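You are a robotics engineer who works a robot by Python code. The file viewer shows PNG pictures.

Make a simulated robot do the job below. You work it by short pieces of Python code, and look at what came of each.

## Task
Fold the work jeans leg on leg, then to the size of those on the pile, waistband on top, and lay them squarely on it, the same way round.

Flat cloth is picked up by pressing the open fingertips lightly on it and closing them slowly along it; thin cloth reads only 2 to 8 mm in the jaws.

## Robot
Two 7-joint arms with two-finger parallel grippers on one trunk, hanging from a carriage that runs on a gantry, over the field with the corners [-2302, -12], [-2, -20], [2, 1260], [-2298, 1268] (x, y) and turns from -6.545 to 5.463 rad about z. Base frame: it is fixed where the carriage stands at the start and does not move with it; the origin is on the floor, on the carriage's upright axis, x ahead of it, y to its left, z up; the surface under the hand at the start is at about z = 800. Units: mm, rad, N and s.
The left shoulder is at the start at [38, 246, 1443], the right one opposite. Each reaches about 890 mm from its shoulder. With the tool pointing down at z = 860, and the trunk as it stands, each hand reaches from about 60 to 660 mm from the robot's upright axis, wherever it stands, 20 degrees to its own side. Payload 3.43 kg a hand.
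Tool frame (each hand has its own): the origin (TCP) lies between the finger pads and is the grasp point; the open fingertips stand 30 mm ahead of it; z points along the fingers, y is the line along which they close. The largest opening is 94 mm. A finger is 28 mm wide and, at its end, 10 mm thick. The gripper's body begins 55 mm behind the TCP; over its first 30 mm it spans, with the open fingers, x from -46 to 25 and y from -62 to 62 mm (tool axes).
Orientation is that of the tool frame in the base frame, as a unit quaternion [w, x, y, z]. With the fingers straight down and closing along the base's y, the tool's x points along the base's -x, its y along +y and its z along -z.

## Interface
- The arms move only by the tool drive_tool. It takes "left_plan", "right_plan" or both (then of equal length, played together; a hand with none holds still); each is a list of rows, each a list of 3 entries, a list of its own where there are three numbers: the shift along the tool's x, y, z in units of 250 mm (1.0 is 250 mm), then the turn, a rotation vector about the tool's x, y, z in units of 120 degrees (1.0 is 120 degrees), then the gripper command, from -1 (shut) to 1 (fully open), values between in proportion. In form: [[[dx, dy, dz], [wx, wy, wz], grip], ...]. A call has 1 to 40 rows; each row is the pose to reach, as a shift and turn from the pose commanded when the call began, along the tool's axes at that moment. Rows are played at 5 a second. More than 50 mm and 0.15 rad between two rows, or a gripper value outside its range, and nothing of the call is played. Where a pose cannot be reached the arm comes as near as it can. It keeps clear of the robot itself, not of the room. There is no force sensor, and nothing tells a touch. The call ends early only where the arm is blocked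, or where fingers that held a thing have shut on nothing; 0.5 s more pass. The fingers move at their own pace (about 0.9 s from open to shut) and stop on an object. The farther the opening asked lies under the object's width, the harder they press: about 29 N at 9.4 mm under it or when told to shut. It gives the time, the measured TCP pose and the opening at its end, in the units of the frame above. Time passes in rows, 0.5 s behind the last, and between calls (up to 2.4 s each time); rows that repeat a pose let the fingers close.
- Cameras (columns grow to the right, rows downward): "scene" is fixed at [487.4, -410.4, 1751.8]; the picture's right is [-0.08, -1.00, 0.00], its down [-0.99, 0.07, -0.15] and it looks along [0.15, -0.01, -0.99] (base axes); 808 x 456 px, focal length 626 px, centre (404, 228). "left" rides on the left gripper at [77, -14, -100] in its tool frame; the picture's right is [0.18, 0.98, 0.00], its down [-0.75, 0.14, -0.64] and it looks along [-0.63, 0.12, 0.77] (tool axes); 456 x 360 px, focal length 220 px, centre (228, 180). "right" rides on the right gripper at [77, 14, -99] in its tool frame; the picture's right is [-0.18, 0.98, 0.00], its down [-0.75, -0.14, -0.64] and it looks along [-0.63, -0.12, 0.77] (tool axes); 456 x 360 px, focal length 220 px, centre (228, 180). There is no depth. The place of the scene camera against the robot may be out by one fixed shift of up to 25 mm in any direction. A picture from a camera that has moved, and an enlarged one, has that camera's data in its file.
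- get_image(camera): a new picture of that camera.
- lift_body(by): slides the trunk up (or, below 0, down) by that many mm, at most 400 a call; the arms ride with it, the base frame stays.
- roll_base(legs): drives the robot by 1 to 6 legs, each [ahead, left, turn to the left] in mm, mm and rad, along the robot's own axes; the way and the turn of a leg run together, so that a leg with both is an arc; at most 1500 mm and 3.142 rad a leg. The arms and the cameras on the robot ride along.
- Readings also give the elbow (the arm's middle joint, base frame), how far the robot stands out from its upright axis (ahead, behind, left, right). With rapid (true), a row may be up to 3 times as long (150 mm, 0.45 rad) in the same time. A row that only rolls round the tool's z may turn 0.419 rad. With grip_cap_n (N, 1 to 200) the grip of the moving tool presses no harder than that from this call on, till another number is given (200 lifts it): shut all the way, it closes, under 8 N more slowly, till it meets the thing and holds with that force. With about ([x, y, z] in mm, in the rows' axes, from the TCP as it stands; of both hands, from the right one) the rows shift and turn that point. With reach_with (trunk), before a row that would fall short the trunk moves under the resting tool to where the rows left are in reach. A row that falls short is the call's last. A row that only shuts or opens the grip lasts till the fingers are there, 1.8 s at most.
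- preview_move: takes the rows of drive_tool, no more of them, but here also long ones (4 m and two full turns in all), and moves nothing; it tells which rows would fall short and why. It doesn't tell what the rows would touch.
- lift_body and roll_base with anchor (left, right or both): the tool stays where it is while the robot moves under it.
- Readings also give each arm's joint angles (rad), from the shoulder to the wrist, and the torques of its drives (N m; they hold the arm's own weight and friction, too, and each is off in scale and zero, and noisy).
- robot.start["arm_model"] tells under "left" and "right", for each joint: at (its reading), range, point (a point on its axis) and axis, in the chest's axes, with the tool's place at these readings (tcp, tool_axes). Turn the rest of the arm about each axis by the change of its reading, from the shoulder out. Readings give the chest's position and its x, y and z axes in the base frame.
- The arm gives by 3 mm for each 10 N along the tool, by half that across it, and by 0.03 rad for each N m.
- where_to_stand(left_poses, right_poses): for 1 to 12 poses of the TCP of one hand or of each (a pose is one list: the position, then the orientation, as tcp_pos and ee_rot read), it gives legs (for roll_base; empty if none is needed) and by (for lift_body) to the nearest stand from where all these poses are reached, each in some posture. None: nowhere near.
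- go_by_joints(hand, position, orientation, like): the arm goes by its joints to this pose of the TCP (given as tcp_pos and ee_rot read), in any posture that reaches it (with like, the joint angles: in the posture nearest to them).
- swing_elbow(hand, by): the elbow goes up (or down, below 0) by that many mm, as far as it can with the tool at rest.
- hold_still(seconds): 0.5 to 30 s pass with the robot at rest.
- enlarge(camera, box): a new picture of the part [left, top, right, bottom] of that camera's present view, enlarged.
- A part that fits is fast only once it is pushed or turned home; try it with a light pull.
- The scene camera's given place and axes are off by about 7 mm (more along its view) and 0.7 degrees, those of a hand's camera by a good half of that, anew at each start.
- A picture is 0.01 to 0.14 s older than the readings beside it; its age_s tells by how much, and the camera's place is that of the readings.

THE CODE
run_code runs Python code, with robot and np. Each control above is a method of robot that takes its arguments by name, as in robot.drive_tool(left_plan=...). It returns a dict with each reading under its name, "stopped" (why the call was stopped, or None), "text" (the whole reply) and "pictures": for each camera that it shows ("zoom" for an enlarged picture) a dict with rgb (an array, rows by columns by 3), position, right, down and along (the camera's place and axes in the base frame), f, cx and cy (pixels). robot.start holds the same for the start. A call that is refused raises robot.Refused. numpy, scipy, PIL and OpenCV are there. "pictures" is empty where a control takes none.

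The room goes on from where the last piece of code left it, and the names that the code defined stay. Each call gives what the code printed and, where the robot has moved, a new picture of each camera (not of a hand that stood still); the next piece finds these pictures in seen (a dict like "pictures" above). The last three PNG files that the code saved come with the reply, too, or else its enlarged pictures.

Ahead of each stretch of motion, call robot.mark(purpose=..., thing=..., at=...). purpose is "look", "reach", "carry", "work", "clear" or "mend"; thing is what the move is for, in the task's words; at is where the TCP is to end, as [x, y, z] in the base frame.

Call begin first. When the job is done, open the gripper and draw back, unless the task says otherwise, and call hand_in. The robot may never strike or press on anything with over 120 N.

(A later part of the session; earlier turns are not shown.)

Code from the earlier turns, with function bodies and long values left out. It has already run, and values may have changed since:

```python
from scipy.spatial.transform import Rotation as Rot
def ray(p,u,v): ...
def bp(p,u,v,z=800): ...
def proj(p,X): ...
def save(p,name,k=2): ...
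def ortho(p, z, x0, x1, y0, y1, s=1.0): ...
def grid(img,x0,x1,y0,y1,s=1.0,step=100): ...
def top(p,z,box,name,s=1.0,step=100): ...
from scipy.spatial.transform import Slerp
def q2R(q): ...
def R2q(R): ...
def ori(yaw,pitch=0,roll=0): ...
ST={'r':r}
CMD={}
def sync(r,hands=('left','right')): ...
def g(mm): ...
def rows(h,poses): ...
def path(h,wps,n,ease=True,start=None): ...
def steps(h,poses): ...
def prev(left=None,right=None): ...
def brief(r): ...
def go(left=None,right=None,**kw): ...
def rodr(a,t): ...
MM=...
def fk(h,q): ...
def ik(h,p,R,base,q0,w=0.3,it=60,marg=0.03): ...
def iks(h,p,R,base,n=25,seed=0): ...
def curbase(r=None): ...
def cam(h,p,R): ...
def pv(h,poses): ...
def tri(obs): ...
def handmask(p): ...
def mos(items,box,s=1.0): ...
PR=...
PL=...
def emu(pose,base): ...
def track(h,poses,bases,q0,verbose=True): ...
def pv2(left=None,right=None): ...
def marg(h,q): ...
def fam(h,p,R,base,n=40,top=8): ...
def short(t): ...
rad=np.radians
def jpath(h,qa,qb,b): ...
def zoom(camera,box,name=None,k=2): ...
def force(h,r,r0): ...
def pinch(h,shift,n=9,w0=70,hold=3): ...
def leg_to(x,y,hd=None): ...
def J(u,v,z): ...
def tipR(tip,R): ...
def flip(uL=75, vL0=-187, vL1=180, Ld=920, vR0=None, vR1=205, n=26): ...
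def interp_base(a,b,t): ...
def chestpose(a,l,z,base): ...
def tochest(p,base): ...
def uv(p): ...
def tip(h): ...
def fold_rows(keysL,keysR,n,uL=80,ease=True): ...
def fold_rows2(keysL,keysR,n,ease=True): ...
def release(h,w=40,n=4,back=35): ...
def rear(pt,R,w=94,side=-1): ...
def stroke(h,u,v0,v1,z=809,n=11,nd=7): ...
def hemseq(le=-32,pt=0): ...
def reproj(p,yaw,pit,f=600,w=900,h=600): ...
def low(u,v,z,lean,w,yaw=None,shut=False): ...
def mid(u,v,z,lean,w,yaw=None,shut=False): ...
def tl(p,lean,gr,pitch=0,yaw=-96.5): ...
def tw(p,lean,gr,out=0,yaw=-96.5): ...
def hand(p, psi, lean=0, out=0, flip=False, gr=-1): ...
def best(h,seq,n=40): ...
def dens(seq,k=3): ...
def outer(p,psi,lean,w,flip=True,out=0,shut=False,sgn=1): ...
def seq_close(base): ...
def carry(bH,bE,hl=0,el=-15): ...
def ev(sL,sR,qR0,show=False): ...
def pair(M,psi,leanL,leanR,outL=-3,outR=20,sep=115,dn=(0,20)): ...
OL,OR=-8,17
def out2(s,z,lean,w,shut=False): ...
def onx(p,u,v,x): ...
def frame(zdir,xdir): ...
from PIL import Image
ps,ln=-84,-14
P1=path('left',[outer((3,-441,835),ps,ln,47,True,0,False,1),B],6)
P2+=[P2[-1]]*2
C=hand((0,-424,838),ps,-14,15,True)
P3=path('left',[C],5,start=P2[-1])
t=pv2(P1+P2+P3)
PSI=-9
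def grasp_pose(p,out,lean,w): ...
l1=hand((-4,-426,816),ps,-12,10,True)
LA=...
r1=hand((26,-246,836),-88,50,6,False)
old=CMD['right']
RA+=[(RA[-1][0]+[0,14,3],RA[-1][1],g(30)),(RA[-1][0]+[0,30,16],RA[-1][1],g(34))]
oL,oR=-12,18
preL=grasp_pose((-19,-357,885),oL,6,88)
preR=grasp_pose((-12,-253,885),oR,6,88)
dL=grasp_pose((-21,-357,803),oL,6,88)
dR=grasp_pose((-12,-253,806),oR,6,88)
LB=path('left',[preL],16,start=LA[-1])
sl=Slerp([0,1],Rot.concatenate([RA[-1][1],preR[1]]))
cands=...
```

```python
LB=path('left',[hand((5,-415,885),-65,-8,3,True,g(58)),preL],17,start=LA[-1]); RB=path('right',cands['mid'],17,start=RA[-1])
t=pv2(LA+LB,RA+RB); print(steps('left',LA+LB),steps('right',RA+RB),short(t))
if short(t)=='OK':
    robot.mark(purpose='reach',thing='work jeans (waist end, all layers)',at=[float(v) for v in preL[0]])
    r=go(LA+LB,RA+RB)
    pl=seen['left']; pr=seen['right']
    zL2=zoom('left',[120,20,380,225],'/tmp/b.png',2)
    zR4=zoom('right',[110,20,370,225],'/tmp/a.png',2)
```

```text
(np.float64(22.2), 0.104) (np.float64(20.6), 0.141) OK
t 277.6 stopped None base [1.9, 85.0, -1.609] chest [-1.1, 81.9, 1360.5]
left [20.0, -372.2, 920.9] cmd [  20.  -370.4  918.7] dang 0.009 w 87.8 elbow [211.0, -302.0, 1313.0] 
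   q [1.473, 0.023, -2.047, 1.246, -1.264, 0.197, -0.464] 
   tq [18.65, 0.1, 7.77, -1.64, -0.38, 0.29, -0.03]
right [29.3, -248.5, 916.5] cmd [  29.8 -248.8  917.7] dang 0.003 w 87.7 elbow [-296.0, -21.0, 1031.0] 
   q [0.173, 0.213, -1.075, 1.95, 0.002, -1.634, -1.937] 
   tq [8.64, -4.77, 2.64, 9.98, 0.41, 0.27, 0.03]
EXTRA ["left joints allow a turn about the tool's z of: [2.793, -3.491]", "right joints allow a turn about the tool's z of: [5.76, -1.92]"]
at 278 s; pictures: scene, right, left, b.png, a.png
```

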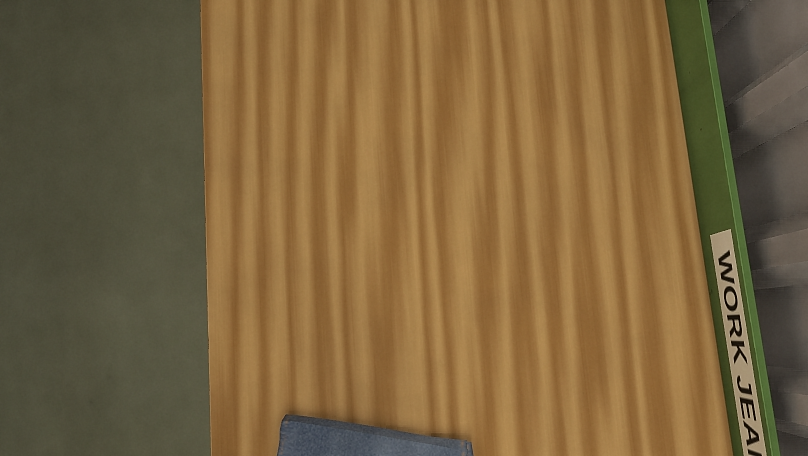

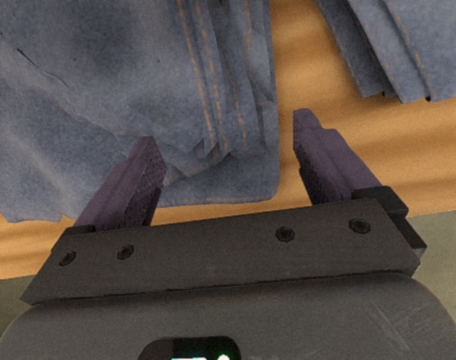

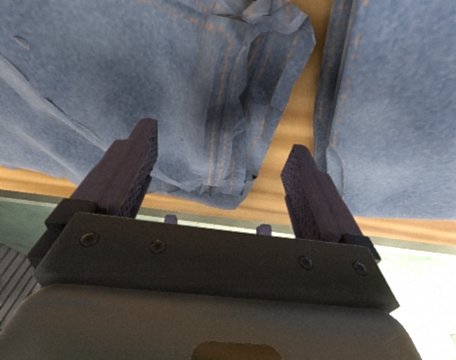

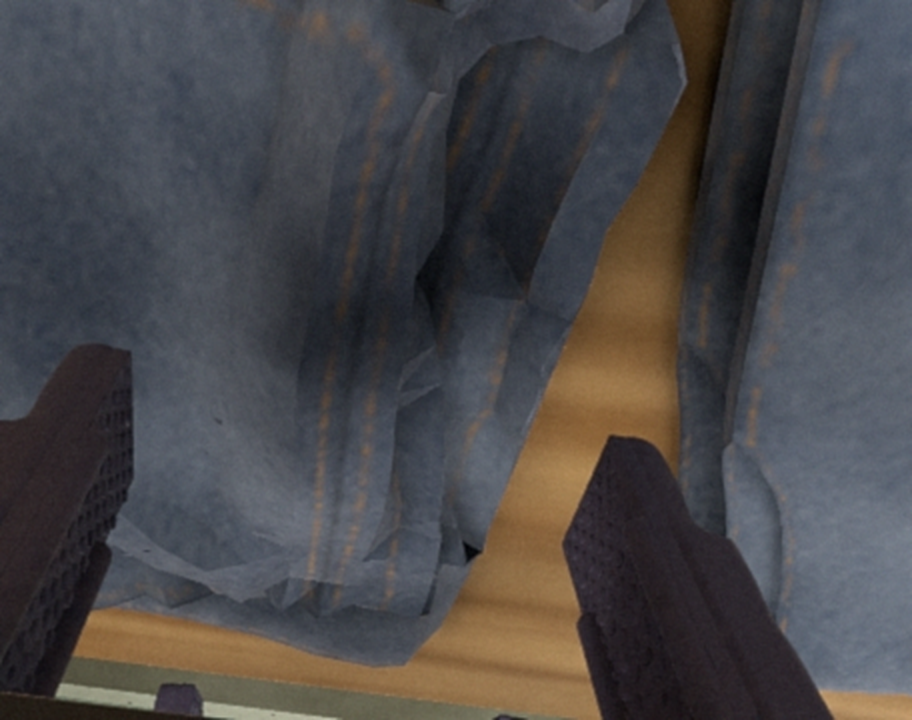

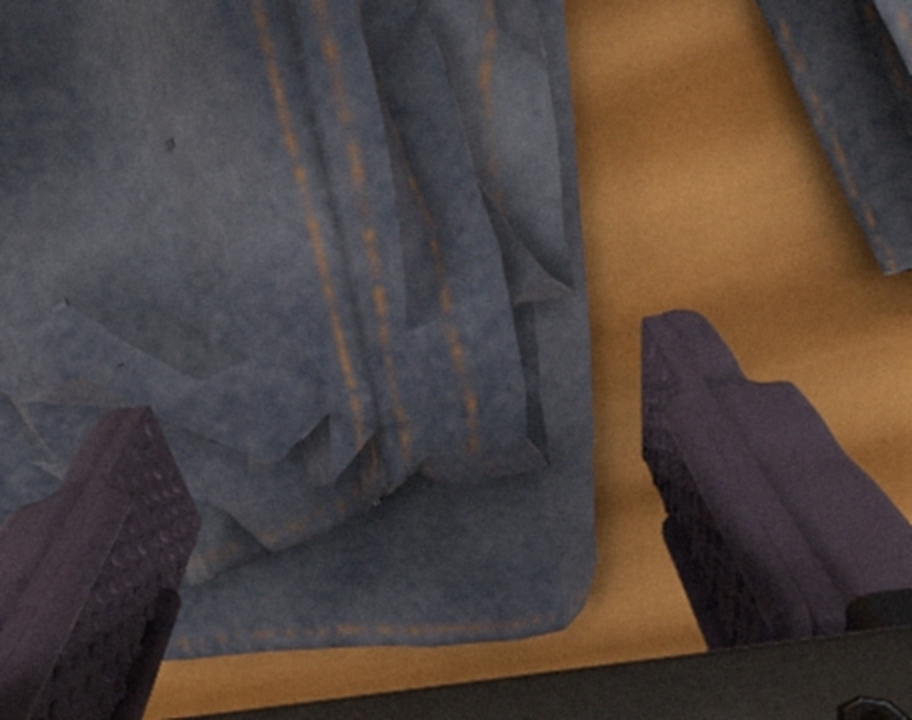

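```python
im=mos([(pl,815,PL),(zL2,815,None)],(-120,200,-470,-150),2.6); Image.fromarray(im).save('/tmp/m1.png') if isinstance(im,np.ndarray) else im.save('/tmp/m1.png')
im=mos([(pr,812,PR),(zR4,812,None)],(-120,200,-470,-150),2.6); Image.fromarray(im).save('/tmp/m2.png') if isinstance(im,np.ndarray) else im.save('/tmp/m2.png')
print('near corner',tri([(zL2,422/2,615/2),(zR4,545/2,465/2)]))
print('far corner',tri([(zL2,480/2,552/2),(zR4,572/2,290/2)]))
print('knee corner',tri([(zL2,405/2,663/2),(zR4,575/2,620/2)]))
print('speck',tri([(zL2,218/2,422/2),(zR4,170/2,144/2)]))
print(pl['position'],pr['position'])
```

```text
near corner (array([  13.2, -233.2,  835.7]), [[1.8, 0.1], [-2.6, 0.8]])
far corner (array([  -3.6, -273.2,  836.5]), [[1.3, 0.1], [-1.7, 0.6]])
knee corner (array([  17.9, -182. ,  825.4]), [[2.9, 0.1], [-4.2, 1.1]])
speck (array([  73.5, -330. ,  848.7]), [[0.7, -0.1], [-0.9, 0.3]])
[ -36.8 -476.3  979.8] [ 123.6 -157.9  924.3]
at 278 s; pictures: m1.png, m2.png
```

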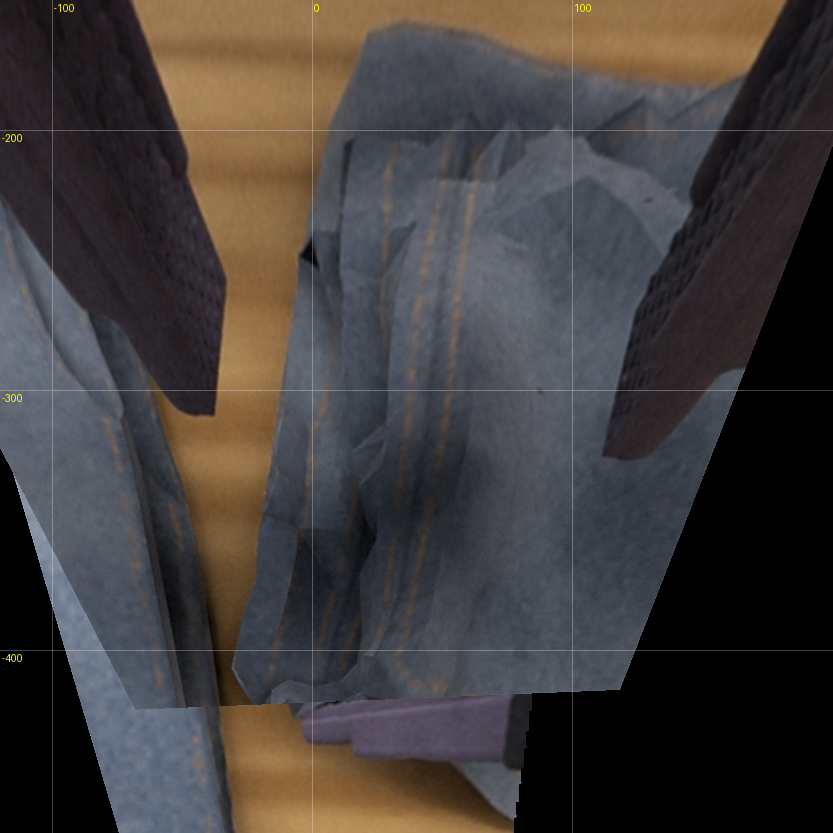

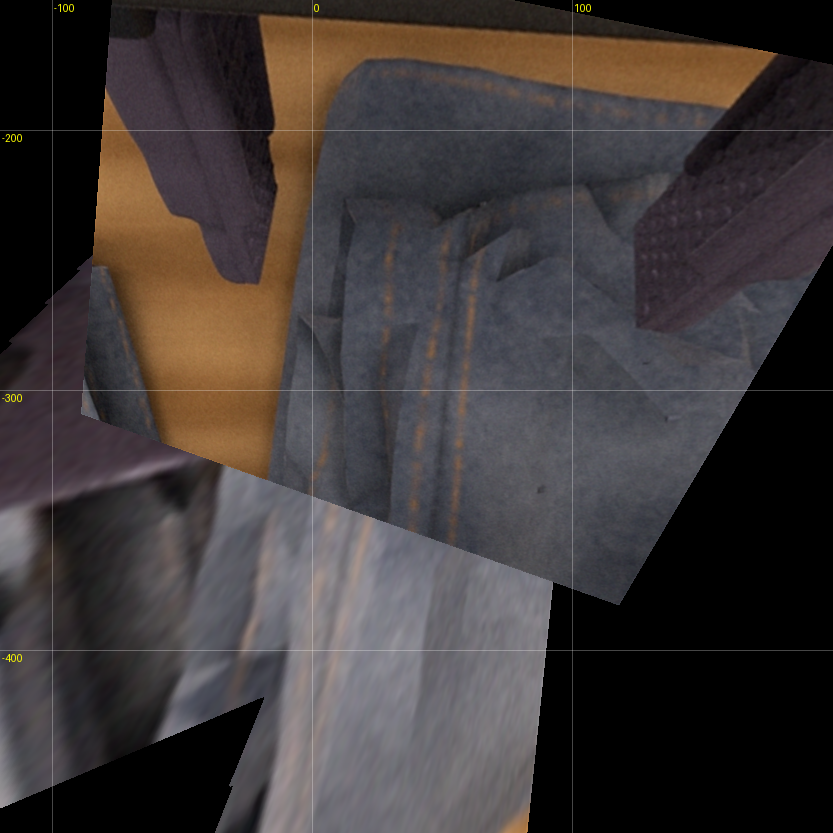

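```python
print(curbase())
pl=seen['left']; pr=seen['right']
```

```text
(1.9, 85.0, -1.609, 1360.5)
at 278 s; pictures: none, as the robot has not moved
```

```python
E=np.array([0.985,0.174,0]); Wd=np.array([0.174,-0.985,0])
def st(s,t,z): return E*s+Wd*t+[0,0,z]
OL,OR=-12,18
SEP=100
def pr2(M,psi,lean,sep=None,lr=None): return pair(M,psi,lean,lean if lr is None else lr,sep=sep or SEP,dn=(0,0))
def keys(bH,el=-12,hl=0):
    bA=curbase(); bC=(bA[0],bA[1],bA[2],bH[3]); dz=bH[3]-bA[3]
    K=[(pr2((69,-326,812),-10,8),bA),(pr2((100,-330,930),-10,3),bA),(pr2((120,-335,1180-dz),-5,0),bA),(pr2((120,-335,1180),-5,0),bC)]
    M2=Rot.from_euler('z',bH[2]-bC[2]).apply(np.array([120,-335,1180.])-[bC[0],bC[1],0])+[bH[0],bH[1],0]; p2=-5+np.degrees(bH[2]-bC[2])
    H=st(-245,270,1170)
    K+=[(pr2(M2,p2,0),bH),(pr2((M2+H)/2,(p2+100)/2,hl/2),bH),(pr2(H,100,hl),bH),(pr2(st(-245,330,1110),100,hl),bH),(pr2(st(-245,450,1020),100,(hl+el)/2),bH),(pr2(st(-245,545,930),100,el),bH),(pr2(st(-245,597,862),100,el),bH)]
    return K
for bH in [(-246,-10,rad(-80),1490),(-246,-10,rad(-80),1450),(-246,-10,rad(-80),1420)]:
  for el in (-12,0):
    K=keys(bH,el)
    print(bH,el,short(pv2([emu(k[0],b) for k,b in K],[emu(k[1],b) for k,b in K])))
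```

```text
(-246, -10, np.float64(-1.3962634015954636), 1490) -12 left : row 8, 9, 10, 11 (row 8: the arm would meet the other arm
(-246, -10, np.float64(-1.3962634015954636), 1490) 0 left : row 8, 9, 11 (row 8: the arm would meet the other arm
(-246, -10, np.float64(-1.3962634015954636), 1450) -12 left : row 7, 8, 9, 10, 11 (row 7: the arm would meet the other arm
(-246, -10, np.float64(-1.3962634015954636), 1450) 0 left : row 7, 8, 9, 10, 11 (row 7: the arm would meet the other arm
(-246, -10, np.float64(-1.3962634015954636), 1420) -12 left : row 7, 8, 9, 10, 11 (row 7: the arm would meet the other arm
(-246, -10, np.float64(-1.3962634015954636), 1420) 0 left : row 7, 8, 9, 10, 11 (row 7: the arm would meet the other arm
at 278 s; pictures: scene
```

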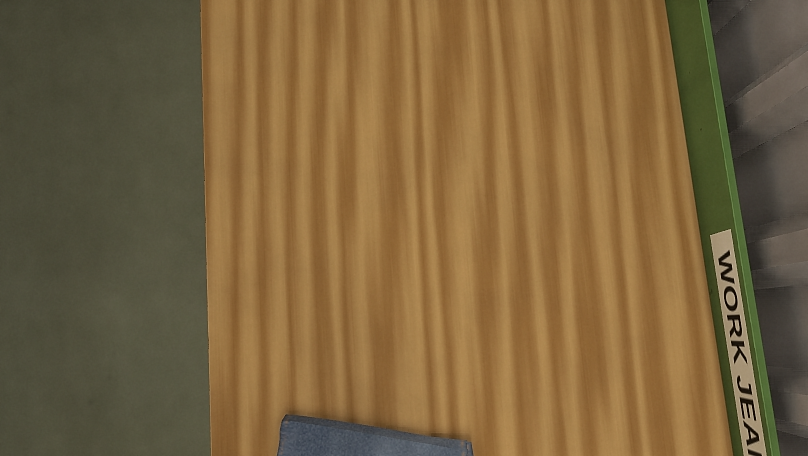

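```python
for SEP,OL,OR in [(102,-14,22),(102,-10,26),(102,-18,18),(108,-12,18),(102,-18,24)]:
  for bH in [(-246,-10,rad(-80),1490),(-246,-10,rad(-80),1450)]:
    K=keys(bH,-10)
    print(SEP,OL,OR,bH[3],short(pv2([emu(k[0],b) for k,b in K],[emu(k[1],b) for k,b in K])))
```

```text
102 -14 22 1490 left : row 11 (row 11: joint 3 at its end 
102 -14 22 1450 right : row 3, 4, 5, 6, 7, 8, 9, 10, 11 (row 3: joint 6 at its end 
102 -10 26 1490 left : row 11 (row 11: joint 3 at its end 
102 -10 26 1450 left : row 8 (row 8: the arm would meet the other arm
102 -18 18 1490 left : row 11 (row 11: joint 3 at its end 
102 -18 18 1450 left : row 7 (row 7: the arm would meet the other arm
108 -12 18 1490 left : row 8, 11 (row 8: the arm would meet the other arm
108 -12 18 1450 left : row 7, 8, 9, 10, 11 (row 7: the arm would meet the other arm
102 -18 24 1490 left : row 11 (row 11: joint 3 at its end 
102 -18 24 1450 right : row 3, 4, 5, 6, 7, 8, 9, 10, 11 (row 3: joint 6 at its end
at 278 s; pictures: scene
```

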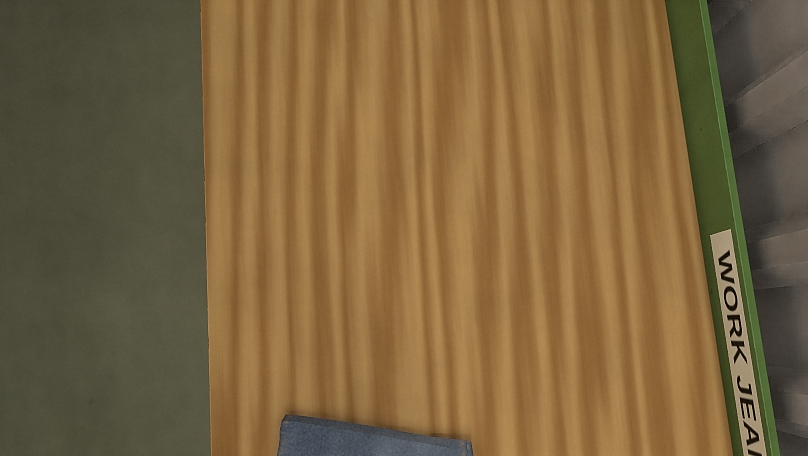

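```python
SEP,OL,OR=102,-15,22
for bH in [(-246,-10,rad(-80),1490),(-260,-10,rad(-80),1485),(-280,-10,rad(-80),1490)]:
  for el in (-20,-28):
    K=keys(bH,el)
    print(bH,el,short(pv2([emu(k[0],b) for k,b in K],[emu(k[1],b) for k,b in K])))
```

```text
(-246, -10, np.float64(-1.3962634015954636), 1490) -20 right : row 3, 4, 5, 6, 7, 8, 9, 10, 11 (row 3: joint 6 at its end 
(-246, -10, np.float64(-1.3962634015954636), 1490) -28 right : row 3, 4, 5, 6, 7, 8, 9, 10, 11 (row 3: joint 6 at its end 
(-260, -10, np.float64(-1.3962634015954636), 1485) -20 right : row 3, 4, 5, 6, 7, 8, 9, 10, 11 (row 3: joint 6 at its end 
(-260, -10, np.float64(-1.3962634015954636), 1485) -28 right : row 3, 4, 5, 6, 7, 8, 9, 10, 11 (row 3: joint 6 at its end 
(-280, -10, np.float64(-1.3962634015954636), 1490) -20 right : row 3, 4, 5, 6, 7, 8, 9, 10, 11 (row 3: joint 6 at its end 
(-280, -10, np.float64(-1.3962634015954636), 1490) -28 right : row 3, 4, 5, 6, 7, 8, 9, 10, 11 (row 3: joint 6 at its end
at 278 s; pictures: scene
```

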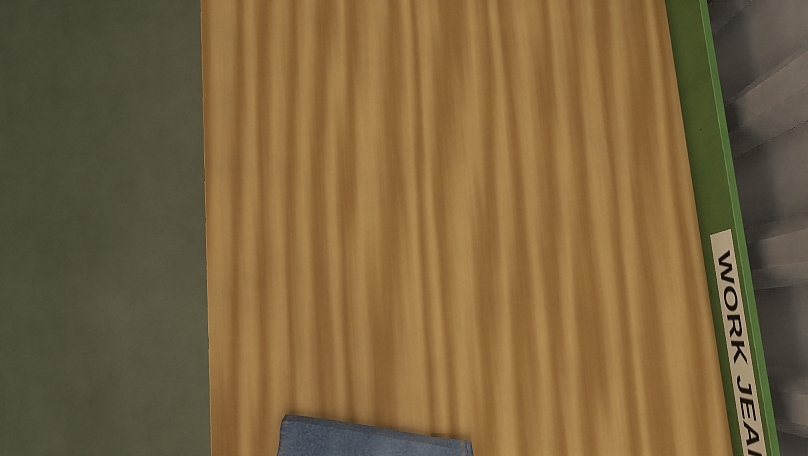

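```python
def keys(bH,el=-12,hl=0,X=(70,-330),ll=8,p1=-5):
    bA=curbase(); bC=(bA[0],bA[1],bA[2],bH[3]); dz=bH[3]-bA[3]
    K=[(pr2((69,-326,812),-10,8),bA),(pr2((X[0],X[1],930),-10,ll),bA),(pr2((X[0],X[1],1180-dz),p1,ll),bA),(pr2((X[0],X[1],1180),p1,ll),bC)]
    M2=Rot.from_euler('z',bH[2]-bC[2]).apply(np.array([X[0],X[1],1180.])-[bC[0],bC[1],0])+[bH[0],bH[1],0]; p2=p1+np.degrees(bH[2]-bC[2])
    H=st(-245,270,1170)
    K+=[(pr2(M2,p2,ll),bH),(pr2((M2+H)/2,(p2+100)/2,(ll+hl)/2),bH),(pr2(H,100,hl),bH),(pr2(st(-245,330,1110),100,hl),bH),(pr2(st(-245,450,1020),100,(hl+el)/2),bH),(pr2(st(-245,545,930),100,el),bH),(pr2(st(-245,597,862),100,el),bH)]
    return K
bH=(-250,-10,rad(-80),1490)
for X,ll,p1 in [((70,-330),8,-5),((70,-350),10,5),((100,-350),10,10),((70,-330),0,10)]:
  for el,hl in ((-22,0),(-25,-10)):
    K=keys(bH,el,hl,X,ll,p1)
    print(X,ll,p1,el,hl,short(pv2([emu(k[0],b) for k,b in K],[emu(k[1],b) for k,b in K])))
```

```text
(70, -330) 8 -5 -22 0 right : row 6, 7, 8, 9, 10, 11 (row 6: the arm would meet the robot's body
(70, -330) 8 -5 -25 -10 right : row 7, 8, 9, 10, 11 (row 7: the arm would meet the robot's body
(70, -350) 10 5 -22 0 right : row 6, 7, 8, 9, 10, 11 (row 6: the arm would meet the robot's body
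(70, -350) 10 5 -25 -10 right : row 6, 7, 8, 9, 10, 11 (row 6: the arm would meet the robot's body
(100, -350) 10 10 -22 0 left : row 8 (row 8: the arm would meet the other arm
(100, -350) 10 10 -25 -10 right : row 6, 7, 8, 9, 10, 11 (row 6: the arm would meet the robot's body
(70, -330) 0 10 -22 0 right : row 3, 4, 5, 6, 7, 8, 9, 10, 11 (row 3: joint 6 at its end 
(70, -330) 0 10 -25 -10 right : row 3, 4, 5, 6, 7, 8, 9, 10, 11 (row 3: joint 6 at its end
at 278 s; pictures: scene
```

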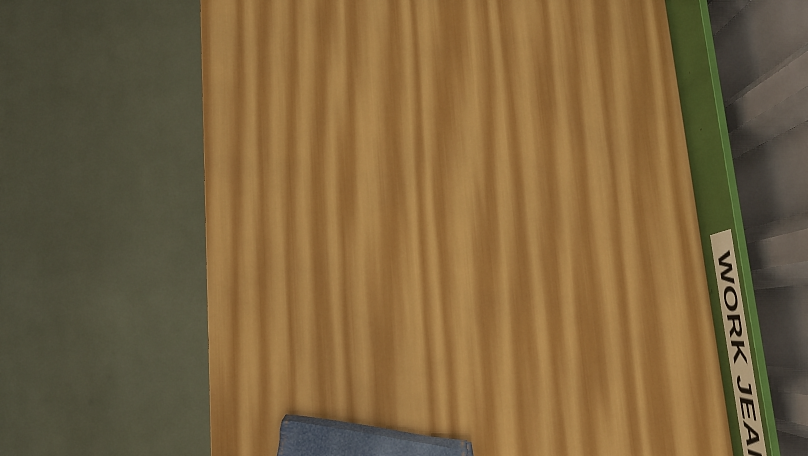

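```python
print(MM['right']['rng'].round(2).tolist())
cb=curbase()
print('now'); S_=fam('right',CMD['right'][0],CMD['right'][1],cb)
K=keys(bH,-22,0,(100,-345),5,0)
for i in (0,2,6,10):
    print('key',i); S_=fam('right',K[i][0][1][0],K[i][0][1][1],K[i][1],n=25)
```

```text
[[-1.15, 2.97], [-0.4, 2.57], [-2.57, 2.57], [0.03, 2.51], [-1.47, 1.47], [-2.01, 2.01], [-3.0, 3.0]]
now
[ 0.08  0.06 -0.76  1.9  -0.94 -1.67 -1.34] marg 0.34 elb [-246.    6. 1024.]
[ 0.04 -0.08 -0.61  1.83 -1.4  -1.75 -1.06] marg 0.06 elb [-201.   14. 1026.]
[ 0.13  0.17 -0.95  1.94 -0.35 -1.64 -1.72] marg 0.37 elb [-281.   -5. 1027.]
[ 0.21  0.23 -1.14  1.95  0.24 -1.63 -2.11] marg 0.37 elb [-297.  -26. 1034.]
[ 0.24  0.23 -1.21  1.94  0.42 -1.64 -2.23] marg 0.37 elb [-298.  -35. 1036.]
[ 0.29  0.23 -1.28  1.92  0.64 -1.65 -2.37] marg 0.36 elb [-296.  -47. 1040.]
[ 0.34  0.21 -1.37  1.9   0.88 -1.66 -2.53] marg 0.34 elb [-292.  -63. 1044.]
[ 0.43  0.18 -1.48  1.86  1.2  -1.7  -2.73] marg 0.27 elb [-283.  -87. 1053.]
[ 1.14  0.09 -1.78  1.82 -1.43 -0.81  0.27] marg 0.03 elb [-256. -252. 1212.]
key 0
[ 0.05 -0.06 -1.12  1.55  0.98 -1.21 -2.9 ] marg 0.1 elb [-197.   21. 1025.]
[ 0.13  0.01 -1.21  1.57  0.85 -1.29 -2.67] marg 0.34 elb [-223.   -2. 1026.]
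[ 0.04 -0.08 -1.1   1.54  1.   -1.2  -2.94] marg 0.06 elb [-192.   26. 1026.]
[ 0.24  0.12 -1.28  1.62  0.45 -1.36 -2.18] marg 0.52 elb [-259.  -35. 1033.]
[-0.14 -0.27 -0.87  1.53  1.08 -1.    2.97] marg 0.03 elb [-132.   74. 1040.]
[ 0.39  0.17 -1.29  1.63 -0.32 -1.37 -1.4 ] marg 0.57 elb [-279.  -82. 1050.]
[-0.22 -0.37 -0.76  1.53  1.06 -0.89  2.82] marg 0.03 elb [-101.   94. 1055.]
[ 0.52  0.15 -1.35  1.59 -0.73 -1.32 -0.94] marg 0.55 elb [-273. -119. 1069.]
key 2
[ 0.3  -0.14 -0.93  1.99 -0.22 -1.98 -2.06] marg 0.03 elb [-178.  -65. 1049.]
[ 0.36 -0.1  -1.    1.99 -0.03 -1.97 -2.15] marg 0.03 elb [-192.  -82. 1053.]
[ 1.72 -0.13 -1.78  1.88 -1.38 -0.32  0.39] marg 0.09 elb [-183. -277. 1402.]
key 6
[ 1.15  0.68 -1.27  2.36 -1.43 -0.23 -1.57] marg 0.04 elb [-627. -382. 1382.]
[ 1.29  0.7  -1.44  2.37 -1.3  -0.2  -1.55] marg 0.14 elb [-632. -391. 1418.]
[ 1.95  0.57 -2.18  2.4  -0.69 -0.11 -1.46] marg 0.12 elb [-596. -400. 1583.]
key 10
[ 0.52 -0.21  0.12  0.65 -0.19 -0.76  1.75] marg 0.19 elb [-387. -270. 1217.]
[ 0.57 -0.07 -0.23  0.6  -0.39 -0.64  2.22] marg 0.33 elb [-419. -291. 1222.]
[ 0.63  0.   -0.5   0.56 -0.49 -0.52  2.52] marg 0.41 elb [-433. -309. 1233.]
[ 0.68  0.03 -0.67  0.54 -0.52 -0.44  2.68] marg 0.32 elb [-438. -319. 1241.]
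[ 0.86  0.1  -1.36  0.54 -0.51 -0.13 -2.97] marg 0.03 elb [-445. -350. 1272.]
[ 0.9   0.11 -1.52  0.56 -0.48 -0.07 -2.82] marg 0.18 elb [-445. -356. 1279.]
[ 0.96  0.11 -1.77  0.59 -0.41  0.01 -2.6 ] marg 0.41 elb [-443. -365. 1291.]
[ 1.13 -0.31  2.52  0.57  0.47 -0.05 -0.7 ] marg 0.04 elb [-350. -358. 1326.]
[ 1.15  0.   -2.54  0.66 -0.07  0.14 -1.87] marg 0.03 elb [-418. -383. 1327.]
[ 1.13 -0.31  2.53  0.57  0.46 -0.05 -0.71] marg 0.03 elb [-350. -358. 1327.]
at 278 s; pictures: none, as the robot has not moved
```

```python
def selfmotion(h,pose,base,q0,step=0.05,n=80,sign=1):
    q,e,a,pts=ik(h,pose[0],pose[1],base,q0); out=[(q.copy(),pts[3])]; prev=None
    lo=MM[h]['rng'][:,0]+0.02; hi=MM[h]['rng'][:,1]-0.02
    for i in range(n):
        t,T,P_,ax=fk(h,q); J=np.vstack([np.cross(ax,t-P_).T/300,ax.T]); v=np.linalg.svd(J)[2][-1]
        if prev is None:
            dz=fk(h,q+v*1e-3)[2][3][2]-P_[3][2]; v=v*np.sign(dz)*sign
        else: v=v*np.sign(v@prev)
        prev=v; qn=q+v*step
        if (qn<lo).any() or (qn>hi).any(): break
        q,e,a,pts=ik(h,pose[0],pose[1],base,qn,marg=0.0); out.append((q.copy(),pts[3]))
    return out
qR=np.array(ST['r']['right_joint angles']); qL=np.array(ST['r']['left_joint angles'])
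dR=grasp_pose((-14,-260,806),20,10,88)
for nm,ps_ in [('now',CMD['right']),('open',dR),('shut',K[0][0][1]),('930',K[1][0][1]),('1050',K[2][0][1])]:
    for sg in (1,-1):
        o=selfmotion('right',ps_,cb,qR,sign=sg,n=120)
        print(nm,sg,'start',o[0][0].round(2),o[0][1].round(),'end',o[-1][0].round(2),o[-1][1].round())
```

```text
now 1 start [ 0.17  0.21 -1.06  1.95 -0.   -1.63 -1.95] [-293.  -16. 1031.] end [ 0.5   0.16 -1.57  1.83  1.41 -1.75 -2.86] [-275. -107. 1062.]
now -1 start [ 0.17  0.21 -1.06  1.95 -0.   -1.63 -1.95] [-293.  -16. 1031.] end [ 0.04 -0.09 -0.6   1.82 -1.43 -1.75 -1.04] [-198.   15. 1026.]
open 1 start [ 0.17  0.28 -1.13  1.79  0.02 -1.33 -1.9 ] [-316.  -13. 1034.] end [ 1.54 -0.3  -2.54  1.76 -0.65 -0.57  0.51] [-141. -267. 1325.]
open -1 start [ 0.17  0.28 -1.13  1.79  0.02 -1.33 -1.9 ] [-316.  -13. 1034.] end [-0.09  0.03 -0.96  1.73  0.86 -1.21 -2.98] [-228.   65. 1021.]
shut 1 start [ 0.32  0.16 -1.29  1.64  0.03 -1.38 -1.75] [-275.  -59. 1041.] end [ 1.45 -0.37 -2.43  1.57 -0.83 -0.52  0.5 ] [-116. -254. 1299.]
shut -1 start [ 0.32  0.16 -1.29  1.64  0.03 -1.38 -1.75] [-275.  -59. 1041.] end [ 0.03 -0.08 -1.1   1.54  1.01 -1.19 -2.95] [-190.   27. 1026.]
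930 1 start [ 0.38  0.01 -1.18  1.76  0.01 -1.72 -1.85] [-224.  -82. 1050.] end [ 0.68 -0.08 -1.65  1.6   1.42 -1.87 -2.77] [-195. -157. 1099.]
930 -1 start [ 0.38  0.01 -1.18  1.76  0.01 -1.72 -1.85] [-224.  -82. 1050.] end [ 0.21 -0.28 -0.71  1.59 -1.44 -1.87 -0.9 ] [-137.  -41. 1053.]
1050 1 start [ 0.35 -0.1  -0.99  1.99 -0.07 -1.97 -2.13] [-189.  -78. 1052.] end [ 0.51 -0.03 -1.17  1.98  0.37 -1.99 -2.34] [-214. -122. 1071.]
1050 -1 start [ 0.35 -0.1  -0.99  1.99 -0.07 -1.97 -2.13] [-189.  -78. 1052.] end [ 0.25 -0.19 -0.86  1.98 -0.39 -1.99 -1.98] [-163.  -50. 1047.]
at 278 s; pictures: none, as the robot has not moved
```

```python
for z_ in (870,860,850,835):
    o=selfmotion('right',grasp_pose((-15,-260,z_),20,9,88),cb,qR,sign=1,n=120)
    print(z_,o[-1][0].round(2),o[-1][1].round(),'min q5',round(min(x[0][4] for x in o),2),'max',round(max(x[0][4] for x in o),2))
```

```text
870 [ 0.26  0.16 -1.34  1.85  1.26 -1.53 -2.95] [-272.  -39. 1034.] min q5 -0.0 max 1.26
860 [ 0.34  0.16 -0.97  1.79 -1.43 -1.43 -0.61] [-278.  -75. 1048.] min q5 -1.43 max 0.0
850 [ 1.72 -0.38 -2.53  1.87 -0.65 -0.49  0.66] [-115. -259. 1381.] min q5 -1.38 max 0.0
835 [ 1.66 -0.36 -2.53  1.83 -0.66 -0.51  0.62] [-123. -263. 1361.] min q5 -1.24 max 0.01
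at 278 s; pictures: none, as the robot has not moved
```

```python
PSI=-10
gL=(-23,-361); gR=(-14,-259); oL,oR=-14,20
mL=grasp_pose((*gL,830),oL,9,88); mR=grasp_pose((*gR,833),oR,9,88)
PLa=path('left',[mL],4); PRa=path('right',[mR],4)
t=pv2(PLa,PRa); print(short(t))
if short(t)=='OK':
    robot.mark(purpose='reach',thing='work jeans (waist end, all layers)',at=[float(v) for v in mL[0]])
    r=go(PLa,PRa)
    r=robot.swing_elbow(hand='right',by=250); ST['r']=r; brief(r); print(r['text'][:300])
    zL2=zoom('left',[120,20,400,241],'/tmp/b.png',2)
    zR4=zoom('right',[110,20,390,241],'/tmp/a.png',2)
```

```text
OK
t 279.0 stopped None base [1.9, 85.0, -1.609] chest [-1.1, 81.9, 1360.5]
left [13.9, -378.4, 868.0] cmd [  13.6 -376.4  865.4] dang 0.006 w 87.8 elbow [159.0, -285.0, 1274.0] 
   q [1.36, -0.141, -2.162, 0.937, -1.257, 0.269, -0.595] 
   tq [19.6, -2.1, 5.76, -2.89, -0.57, 0.17, -0.03]
right [25.9, -252.9, 866.7] cmd [  26.3 -253.4  867.3] dang 0.005 w 87.7 elbow [-316.0, -24.0, 1036.0] 
   q [0.194, 0.278, -1.145, 1.852, 0.014, -1.435, -1.861] 
   tq [8.62, -3.78, 3.3, 10.35, 0.37, 0.15, -0.04]
EXTRA ["left joints allow a turn about the tool's z of: [2.618, -3.665]", "right joints allow a turn about the tool's z of: [3.142, -3.665]"]
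t 281.8 stopped None base [1.9, 85.0, -1.609] chest [-1.2, 82.2, 1360.3]
left [13.4, -378.0, 867.9] cmd [  13.6 -376.4  865.4] dang 0.006 w 87.8 elbow [159.0, -285.0, 1274.0] 
   q [1.36, -0.141, -2.162, 0.939, -1.257, 0.269, -0.595] 
   tq [18.45, -0.57, 6.23, -2.11, -0.58, 0.05, -0.02]
right [26.3, -251.8, 866.2] cmd [  26.3 -253.4  867.3] dang 0.006 w 87.7 elbow [-277.0, -242.0, 1188.0] 
   q [1.066, 0.14, -1.869, 1.761, -1.143, -0.929, 0.054] 
   tq [16.05, -2.37, 8.44, 4.7, 0.21, -0.29, -0.04]
time: 281.8
left_tcp_pos: [13.4, -378.0, 867.9]
left_ee_rot: [0.143, -0.63, 0.763, 0.021]
left_grip_width: 87.8
left_joint angles: [1.36, -0.141, -2.162, 0.939, -1.257, 0.269, -0.595]
left_joint torques: [18.45, -0.57, 6.23, -2.11, -0.58, 0.05, -0.02]
left_elbow: [159.0, -285.0, 1274.0]
right_tcp_po
at 282 s; pictures: scene, right, left, b.png, a.png
```

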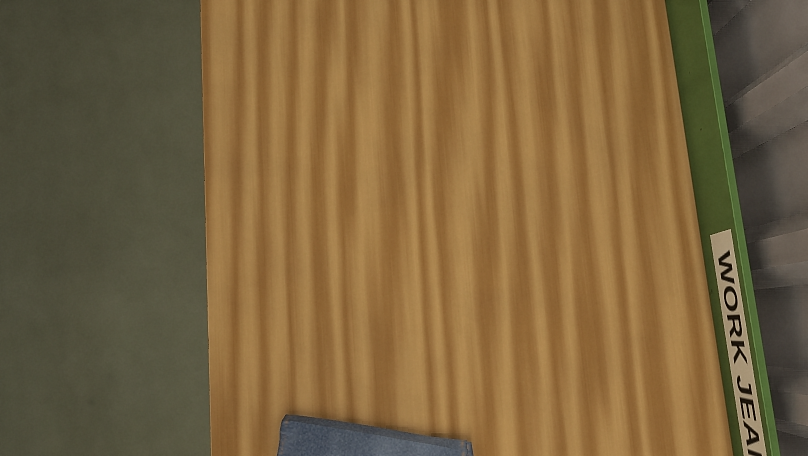

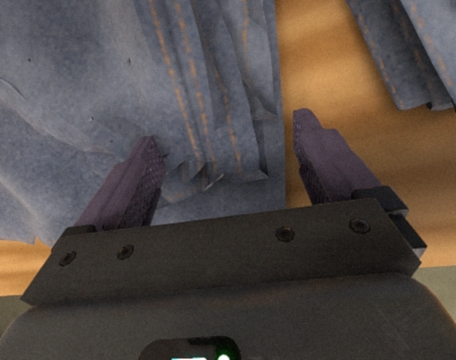

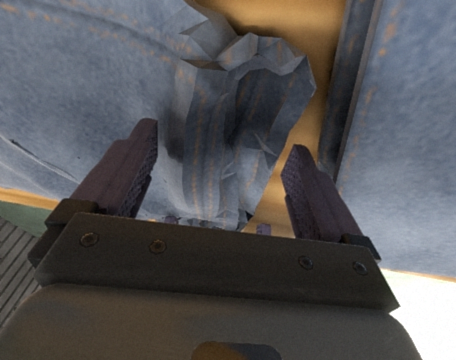

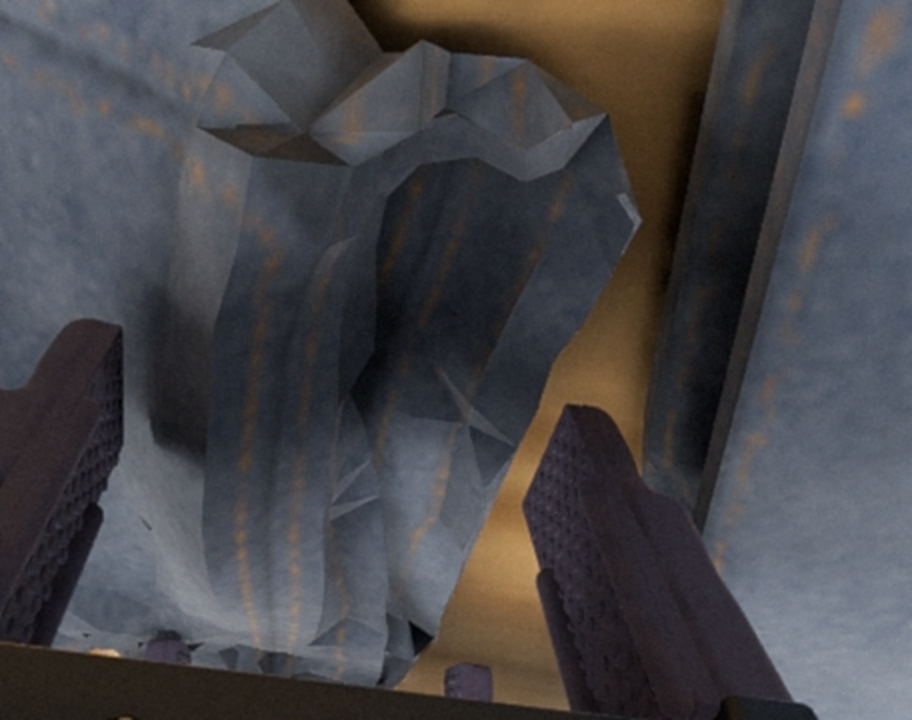

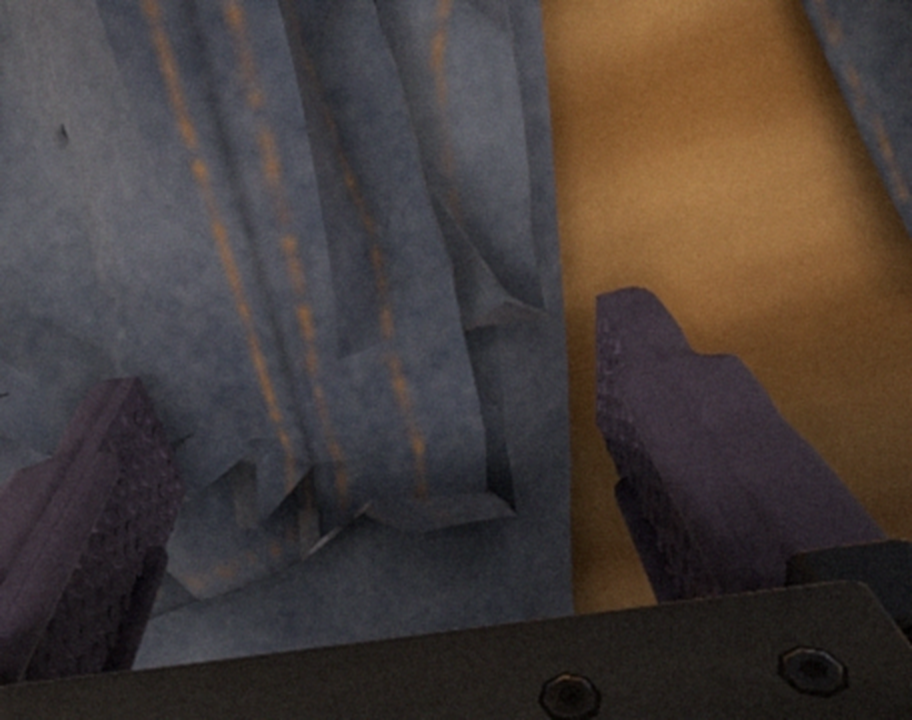

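```python
SEP,OL,OR=102,-15,22
for bH in [(-250,-10,rad(-80),1490),(-250,-10,rad(-80),1470)]:
  for X,ll,p1 in [((110,-335),3,-3)]:
    for el,hl in ((-22,0),(-25,-10),(-15,0)):
        K=keys(bH,el,hl,X,ll,p1)
        print(bH[3],X,ll,p1,el,hl,short(pv2([emu(k[0],b) for k,b in K],[emu(k[1],b) for k,b in K])))
for z_ in (830,815,803):
    print(z_,[(proj(zL2,(-23+d*0.17,-361+d,z_))*2).round().tolist() for d in (-14,14)],[(proj(zR4,(-14+d*0.17,-259+d,z_))*2).round().tolist() for d in (-14,14)])
```

```text
1490 (110, -335) 3 -3 -22 0 OK
1490 (110, -335) 3 -3 -25 -10 OK
1490 (110, -335) 3 -3 -15 0 OK
1470 (110, -335) 3 -3 -22 0 OK
1470 (110, -335) 3 -3 -25 -10 OK
1470 (110, -335) 3 -3 -15 0 OK
830 [[575.0, 393.0], [529.0, 480.0]] [[600.0, 296.0], [603.0, 437.0]]
815 [[575.0, 347.0], [531.0, 435.0]] [[595.0, 292.0], [599.0, 421.0]]
803 [[576.0, 314.0], [533.0, 403.0]] [[593.0, 288.0], [596.0, 410.0]]
at 282 s; pictures: scene
```

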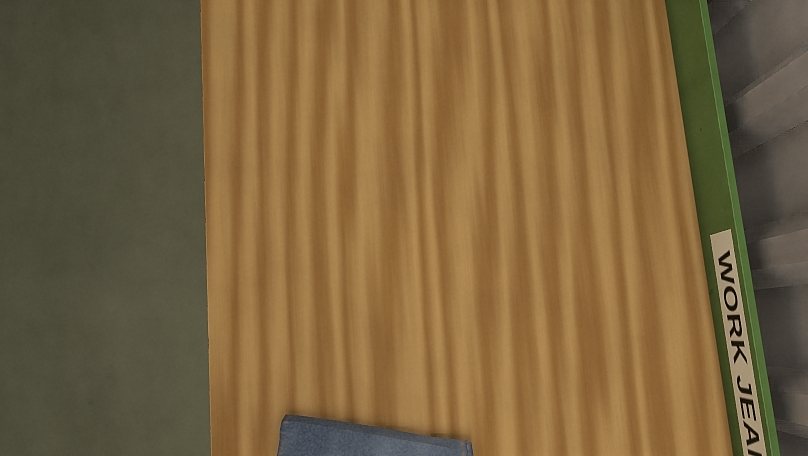

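```python
gL=(-25,-361); gR=(-13,-259)
dL=grasp_pose((*gL,801.5),oL,8,88); dR=grasp_pose((*gR,806),oR,8,88)
PLa=path('left',[dL],4); PRa=path('right',[dR],4)
t=pv2(PLa,PRa); print(short(t))
if short(t)=='OK':
    robot.mark(purpose='reach',thing='work jeans (waist end, all layers)',at=[float(v) for v in dL[0]])
    r=go(PLa,PRa,grip_cap_n=200)
    for h in ('left','right'):
        p=np.array(r[h+'_tcp_pos']); R=q2R(r[h+'_ee_rot']); w=r[h+'_grip_width']
        print(h,[[(p+R.apply([x,s*w/2,30])).round(1).tolist() for x in (-14,14)] for s in (-1,1)])
    zL2=zoom('left',[120,20,400,241],'/tmp/b.png',2)
    zR4=zoom('right',[110,20,390,241],'/tmp/a.png',2)
```

```text
OK
t 283.0 stopped None base [2.0, 85.0, -1.609] chest [-1.1, 81.9, 1360.2]
left [12.4, -378.6, 839.6] cmd [  12.3 -376.4  836.3] dang 0.004 w 87.8 elbow [149.0, -276.0, 1254.0] 
   q [1.297, -0.175, -2.199, 0.836, -1.21, 0.283, -0.635] 
   tq [18.16, -1.99, 5.29, -2.65, -0.01, -0.02, 0.04]
right [28.6, -253.0, 839.9] cmd [  27.9 -253.8  839.7] dang 0.01 w 87.5 elbow [-269.0, -239.0, 1182.0] 
   q [1.052, 0.117, -1.927, 1.688, -1.042, -0.922, -0.014] 
   tq [15.08, -2.09, 6.5, 4.84, 0.27, -0.08, -0.11]
EXTRA ["left joints allow a turn about the tool's z of: [2.618, -3.84]", "right joints allow a turn about the tool's z of: [6.283, -3.491]"]
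left [[[62.6, -367.9, 819.9], [57.9, -394.6, 813.2]], [[-22.6, -349.9, 808.3], [-27.3, -376.7, 801.6]]]
right [[[76.5, -256.3, 813.3], [71.9, -282.2, 823.0]], [[-9.5, -245.7, 801.2], [-14.1, -271.5, 810.9]]]
at 283 s; pictures: scene, right, left, b.png, a.png
```

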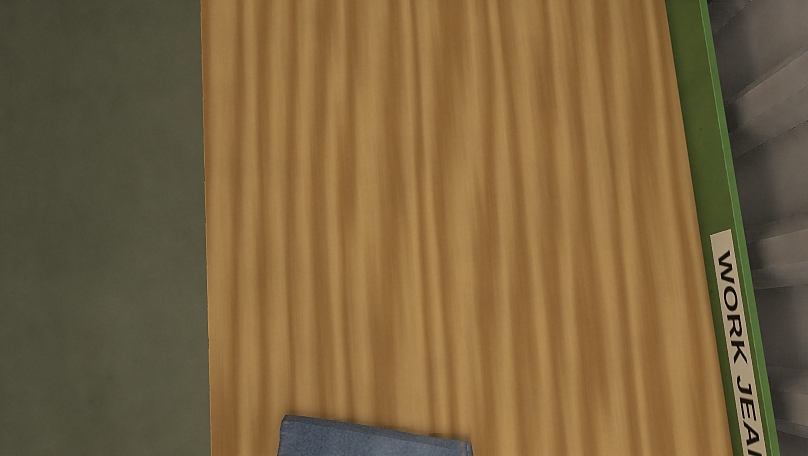

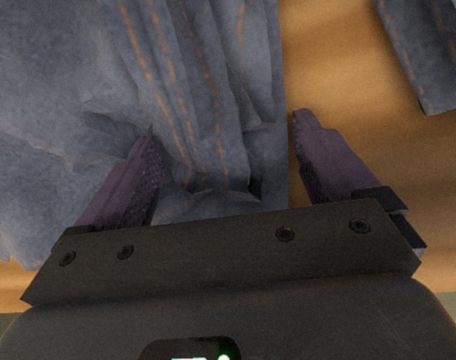

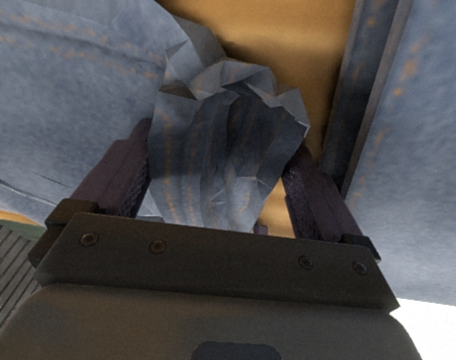

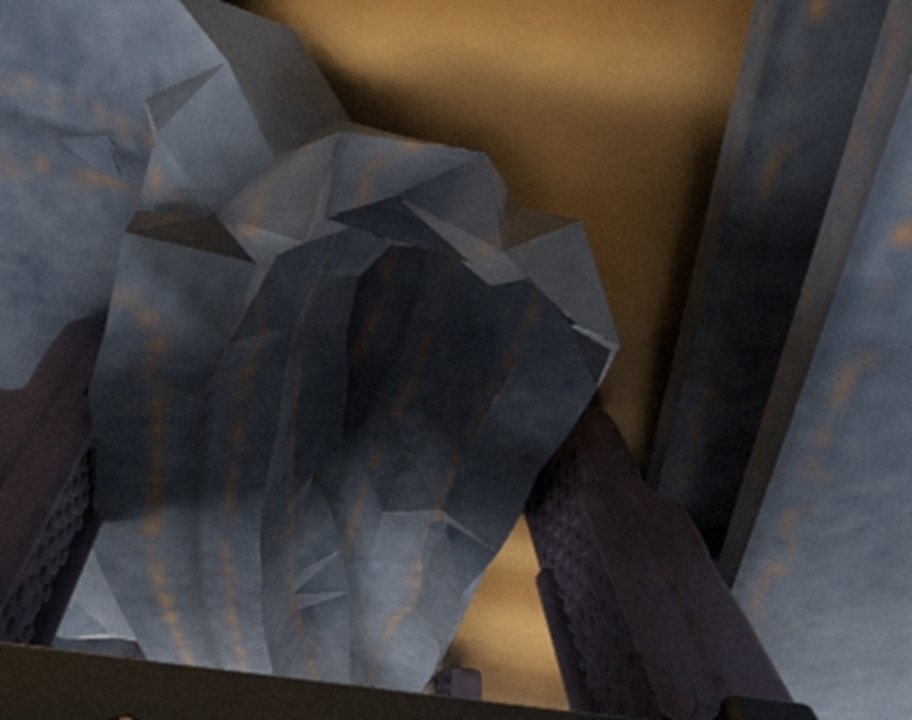

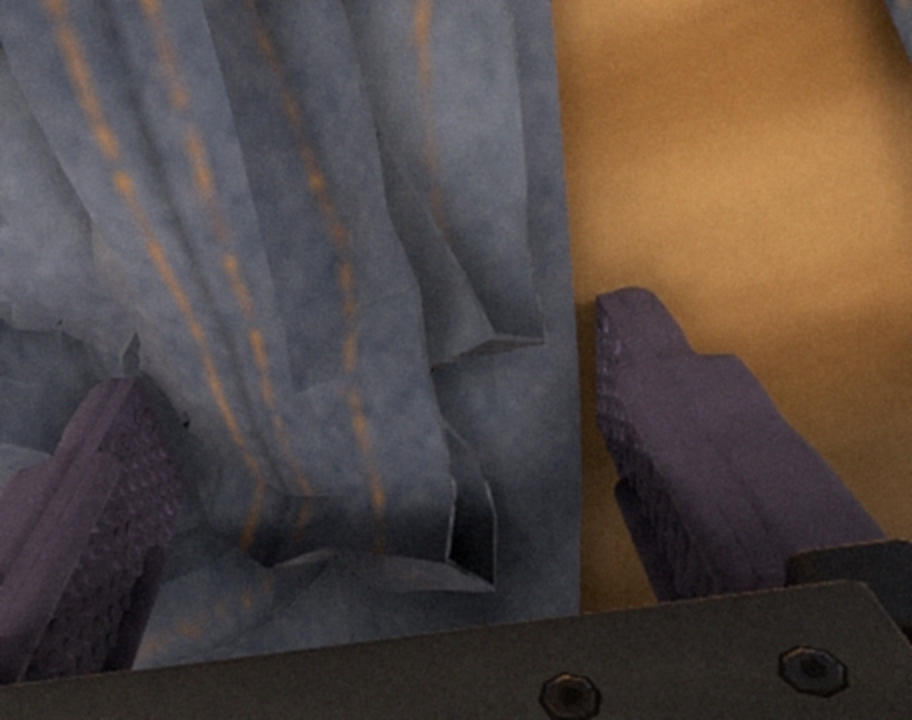

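```python
iL=np.array([60.5,-376.5,803.5]); iR=np.array([73,-272,808.])
def inner(p,out,w,lean=2,shut=False): return outer(p,PSI,lean,w,True,out,shut,1)
ws=[88,88]+[88*(1-i/11) for i in range(1,12)]
PLa=[inner(iL+[0,0,4],oL,88,5)]+[inner(iL,oL,w) for w in ws[1:]]; PRa=[inner(iR+[0,0,4],oR,88,5)]+[inner(iR,oR,w) for w in ws[1:]]
PLa[-1]=inner(iL,oL,8,2,True); PRa[-1]=inner(iR,oR,8,2,True)
PLa+=[PLa[-1]]*3; PRa+=[PRa[-1]]*3
t=pv2(PLa,PRa); print(steps('left',PLa),steps('right',PRa),short(t))
if short(t)=='OK':
    robot.mark(purpose='reach',thing='work jeans (waist end, all layers)',at=[float(v) for v in PLa[-1][0]])
    r=go(PLa,PRa)
    zL2=zoom('left',[120,20,350,202],'/tmp/b.png',2)
    zR4=zoom('right',[110,20,340,202],'/tmp/a.png',2)
```

```text
(np.float64(4.1), 0.052) (np.float64(4.0), 0.052) OK
t 286.8 stopped None base [1.9, 85.0, -1.609] chest [-2.4, 80.8, 1360.1]
left [49.2, -386.9, 841.4] cmd [  54.3 -382.7  832.5] dang 0.017 w 17.5 elbow [215.0, -291.0, 1261.0] 
   q [1.323, 0.028, -2.128, 1.014, -1.131, 0.251, -0.661] 
   tq [13.9, 2.82, 2.81, -3.03, -0.74, -1.04, -0.2]
right [67.9, -263.8, 843.6] cmd [  69.8 -261.1  836. ] dang 0.01 w 21.8 elbow [-201.0, -230.0, 1174.0] 
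   q [1.007, -0.082, -1.843, 1.456, -1.276, -0.892, 0.094] 
   tq [9.01, -4.65, 3.67, 2.88, 1.14, 1.22, 0.06]
EXTRA ["left joints allow a turn about the tool's z of: [2.618, -3.84]", "right joints allow a turn about the tool's z of: [6.109, -3.491]"]
at 287 s; pictures: scene, right, left, b.png, a.png
```

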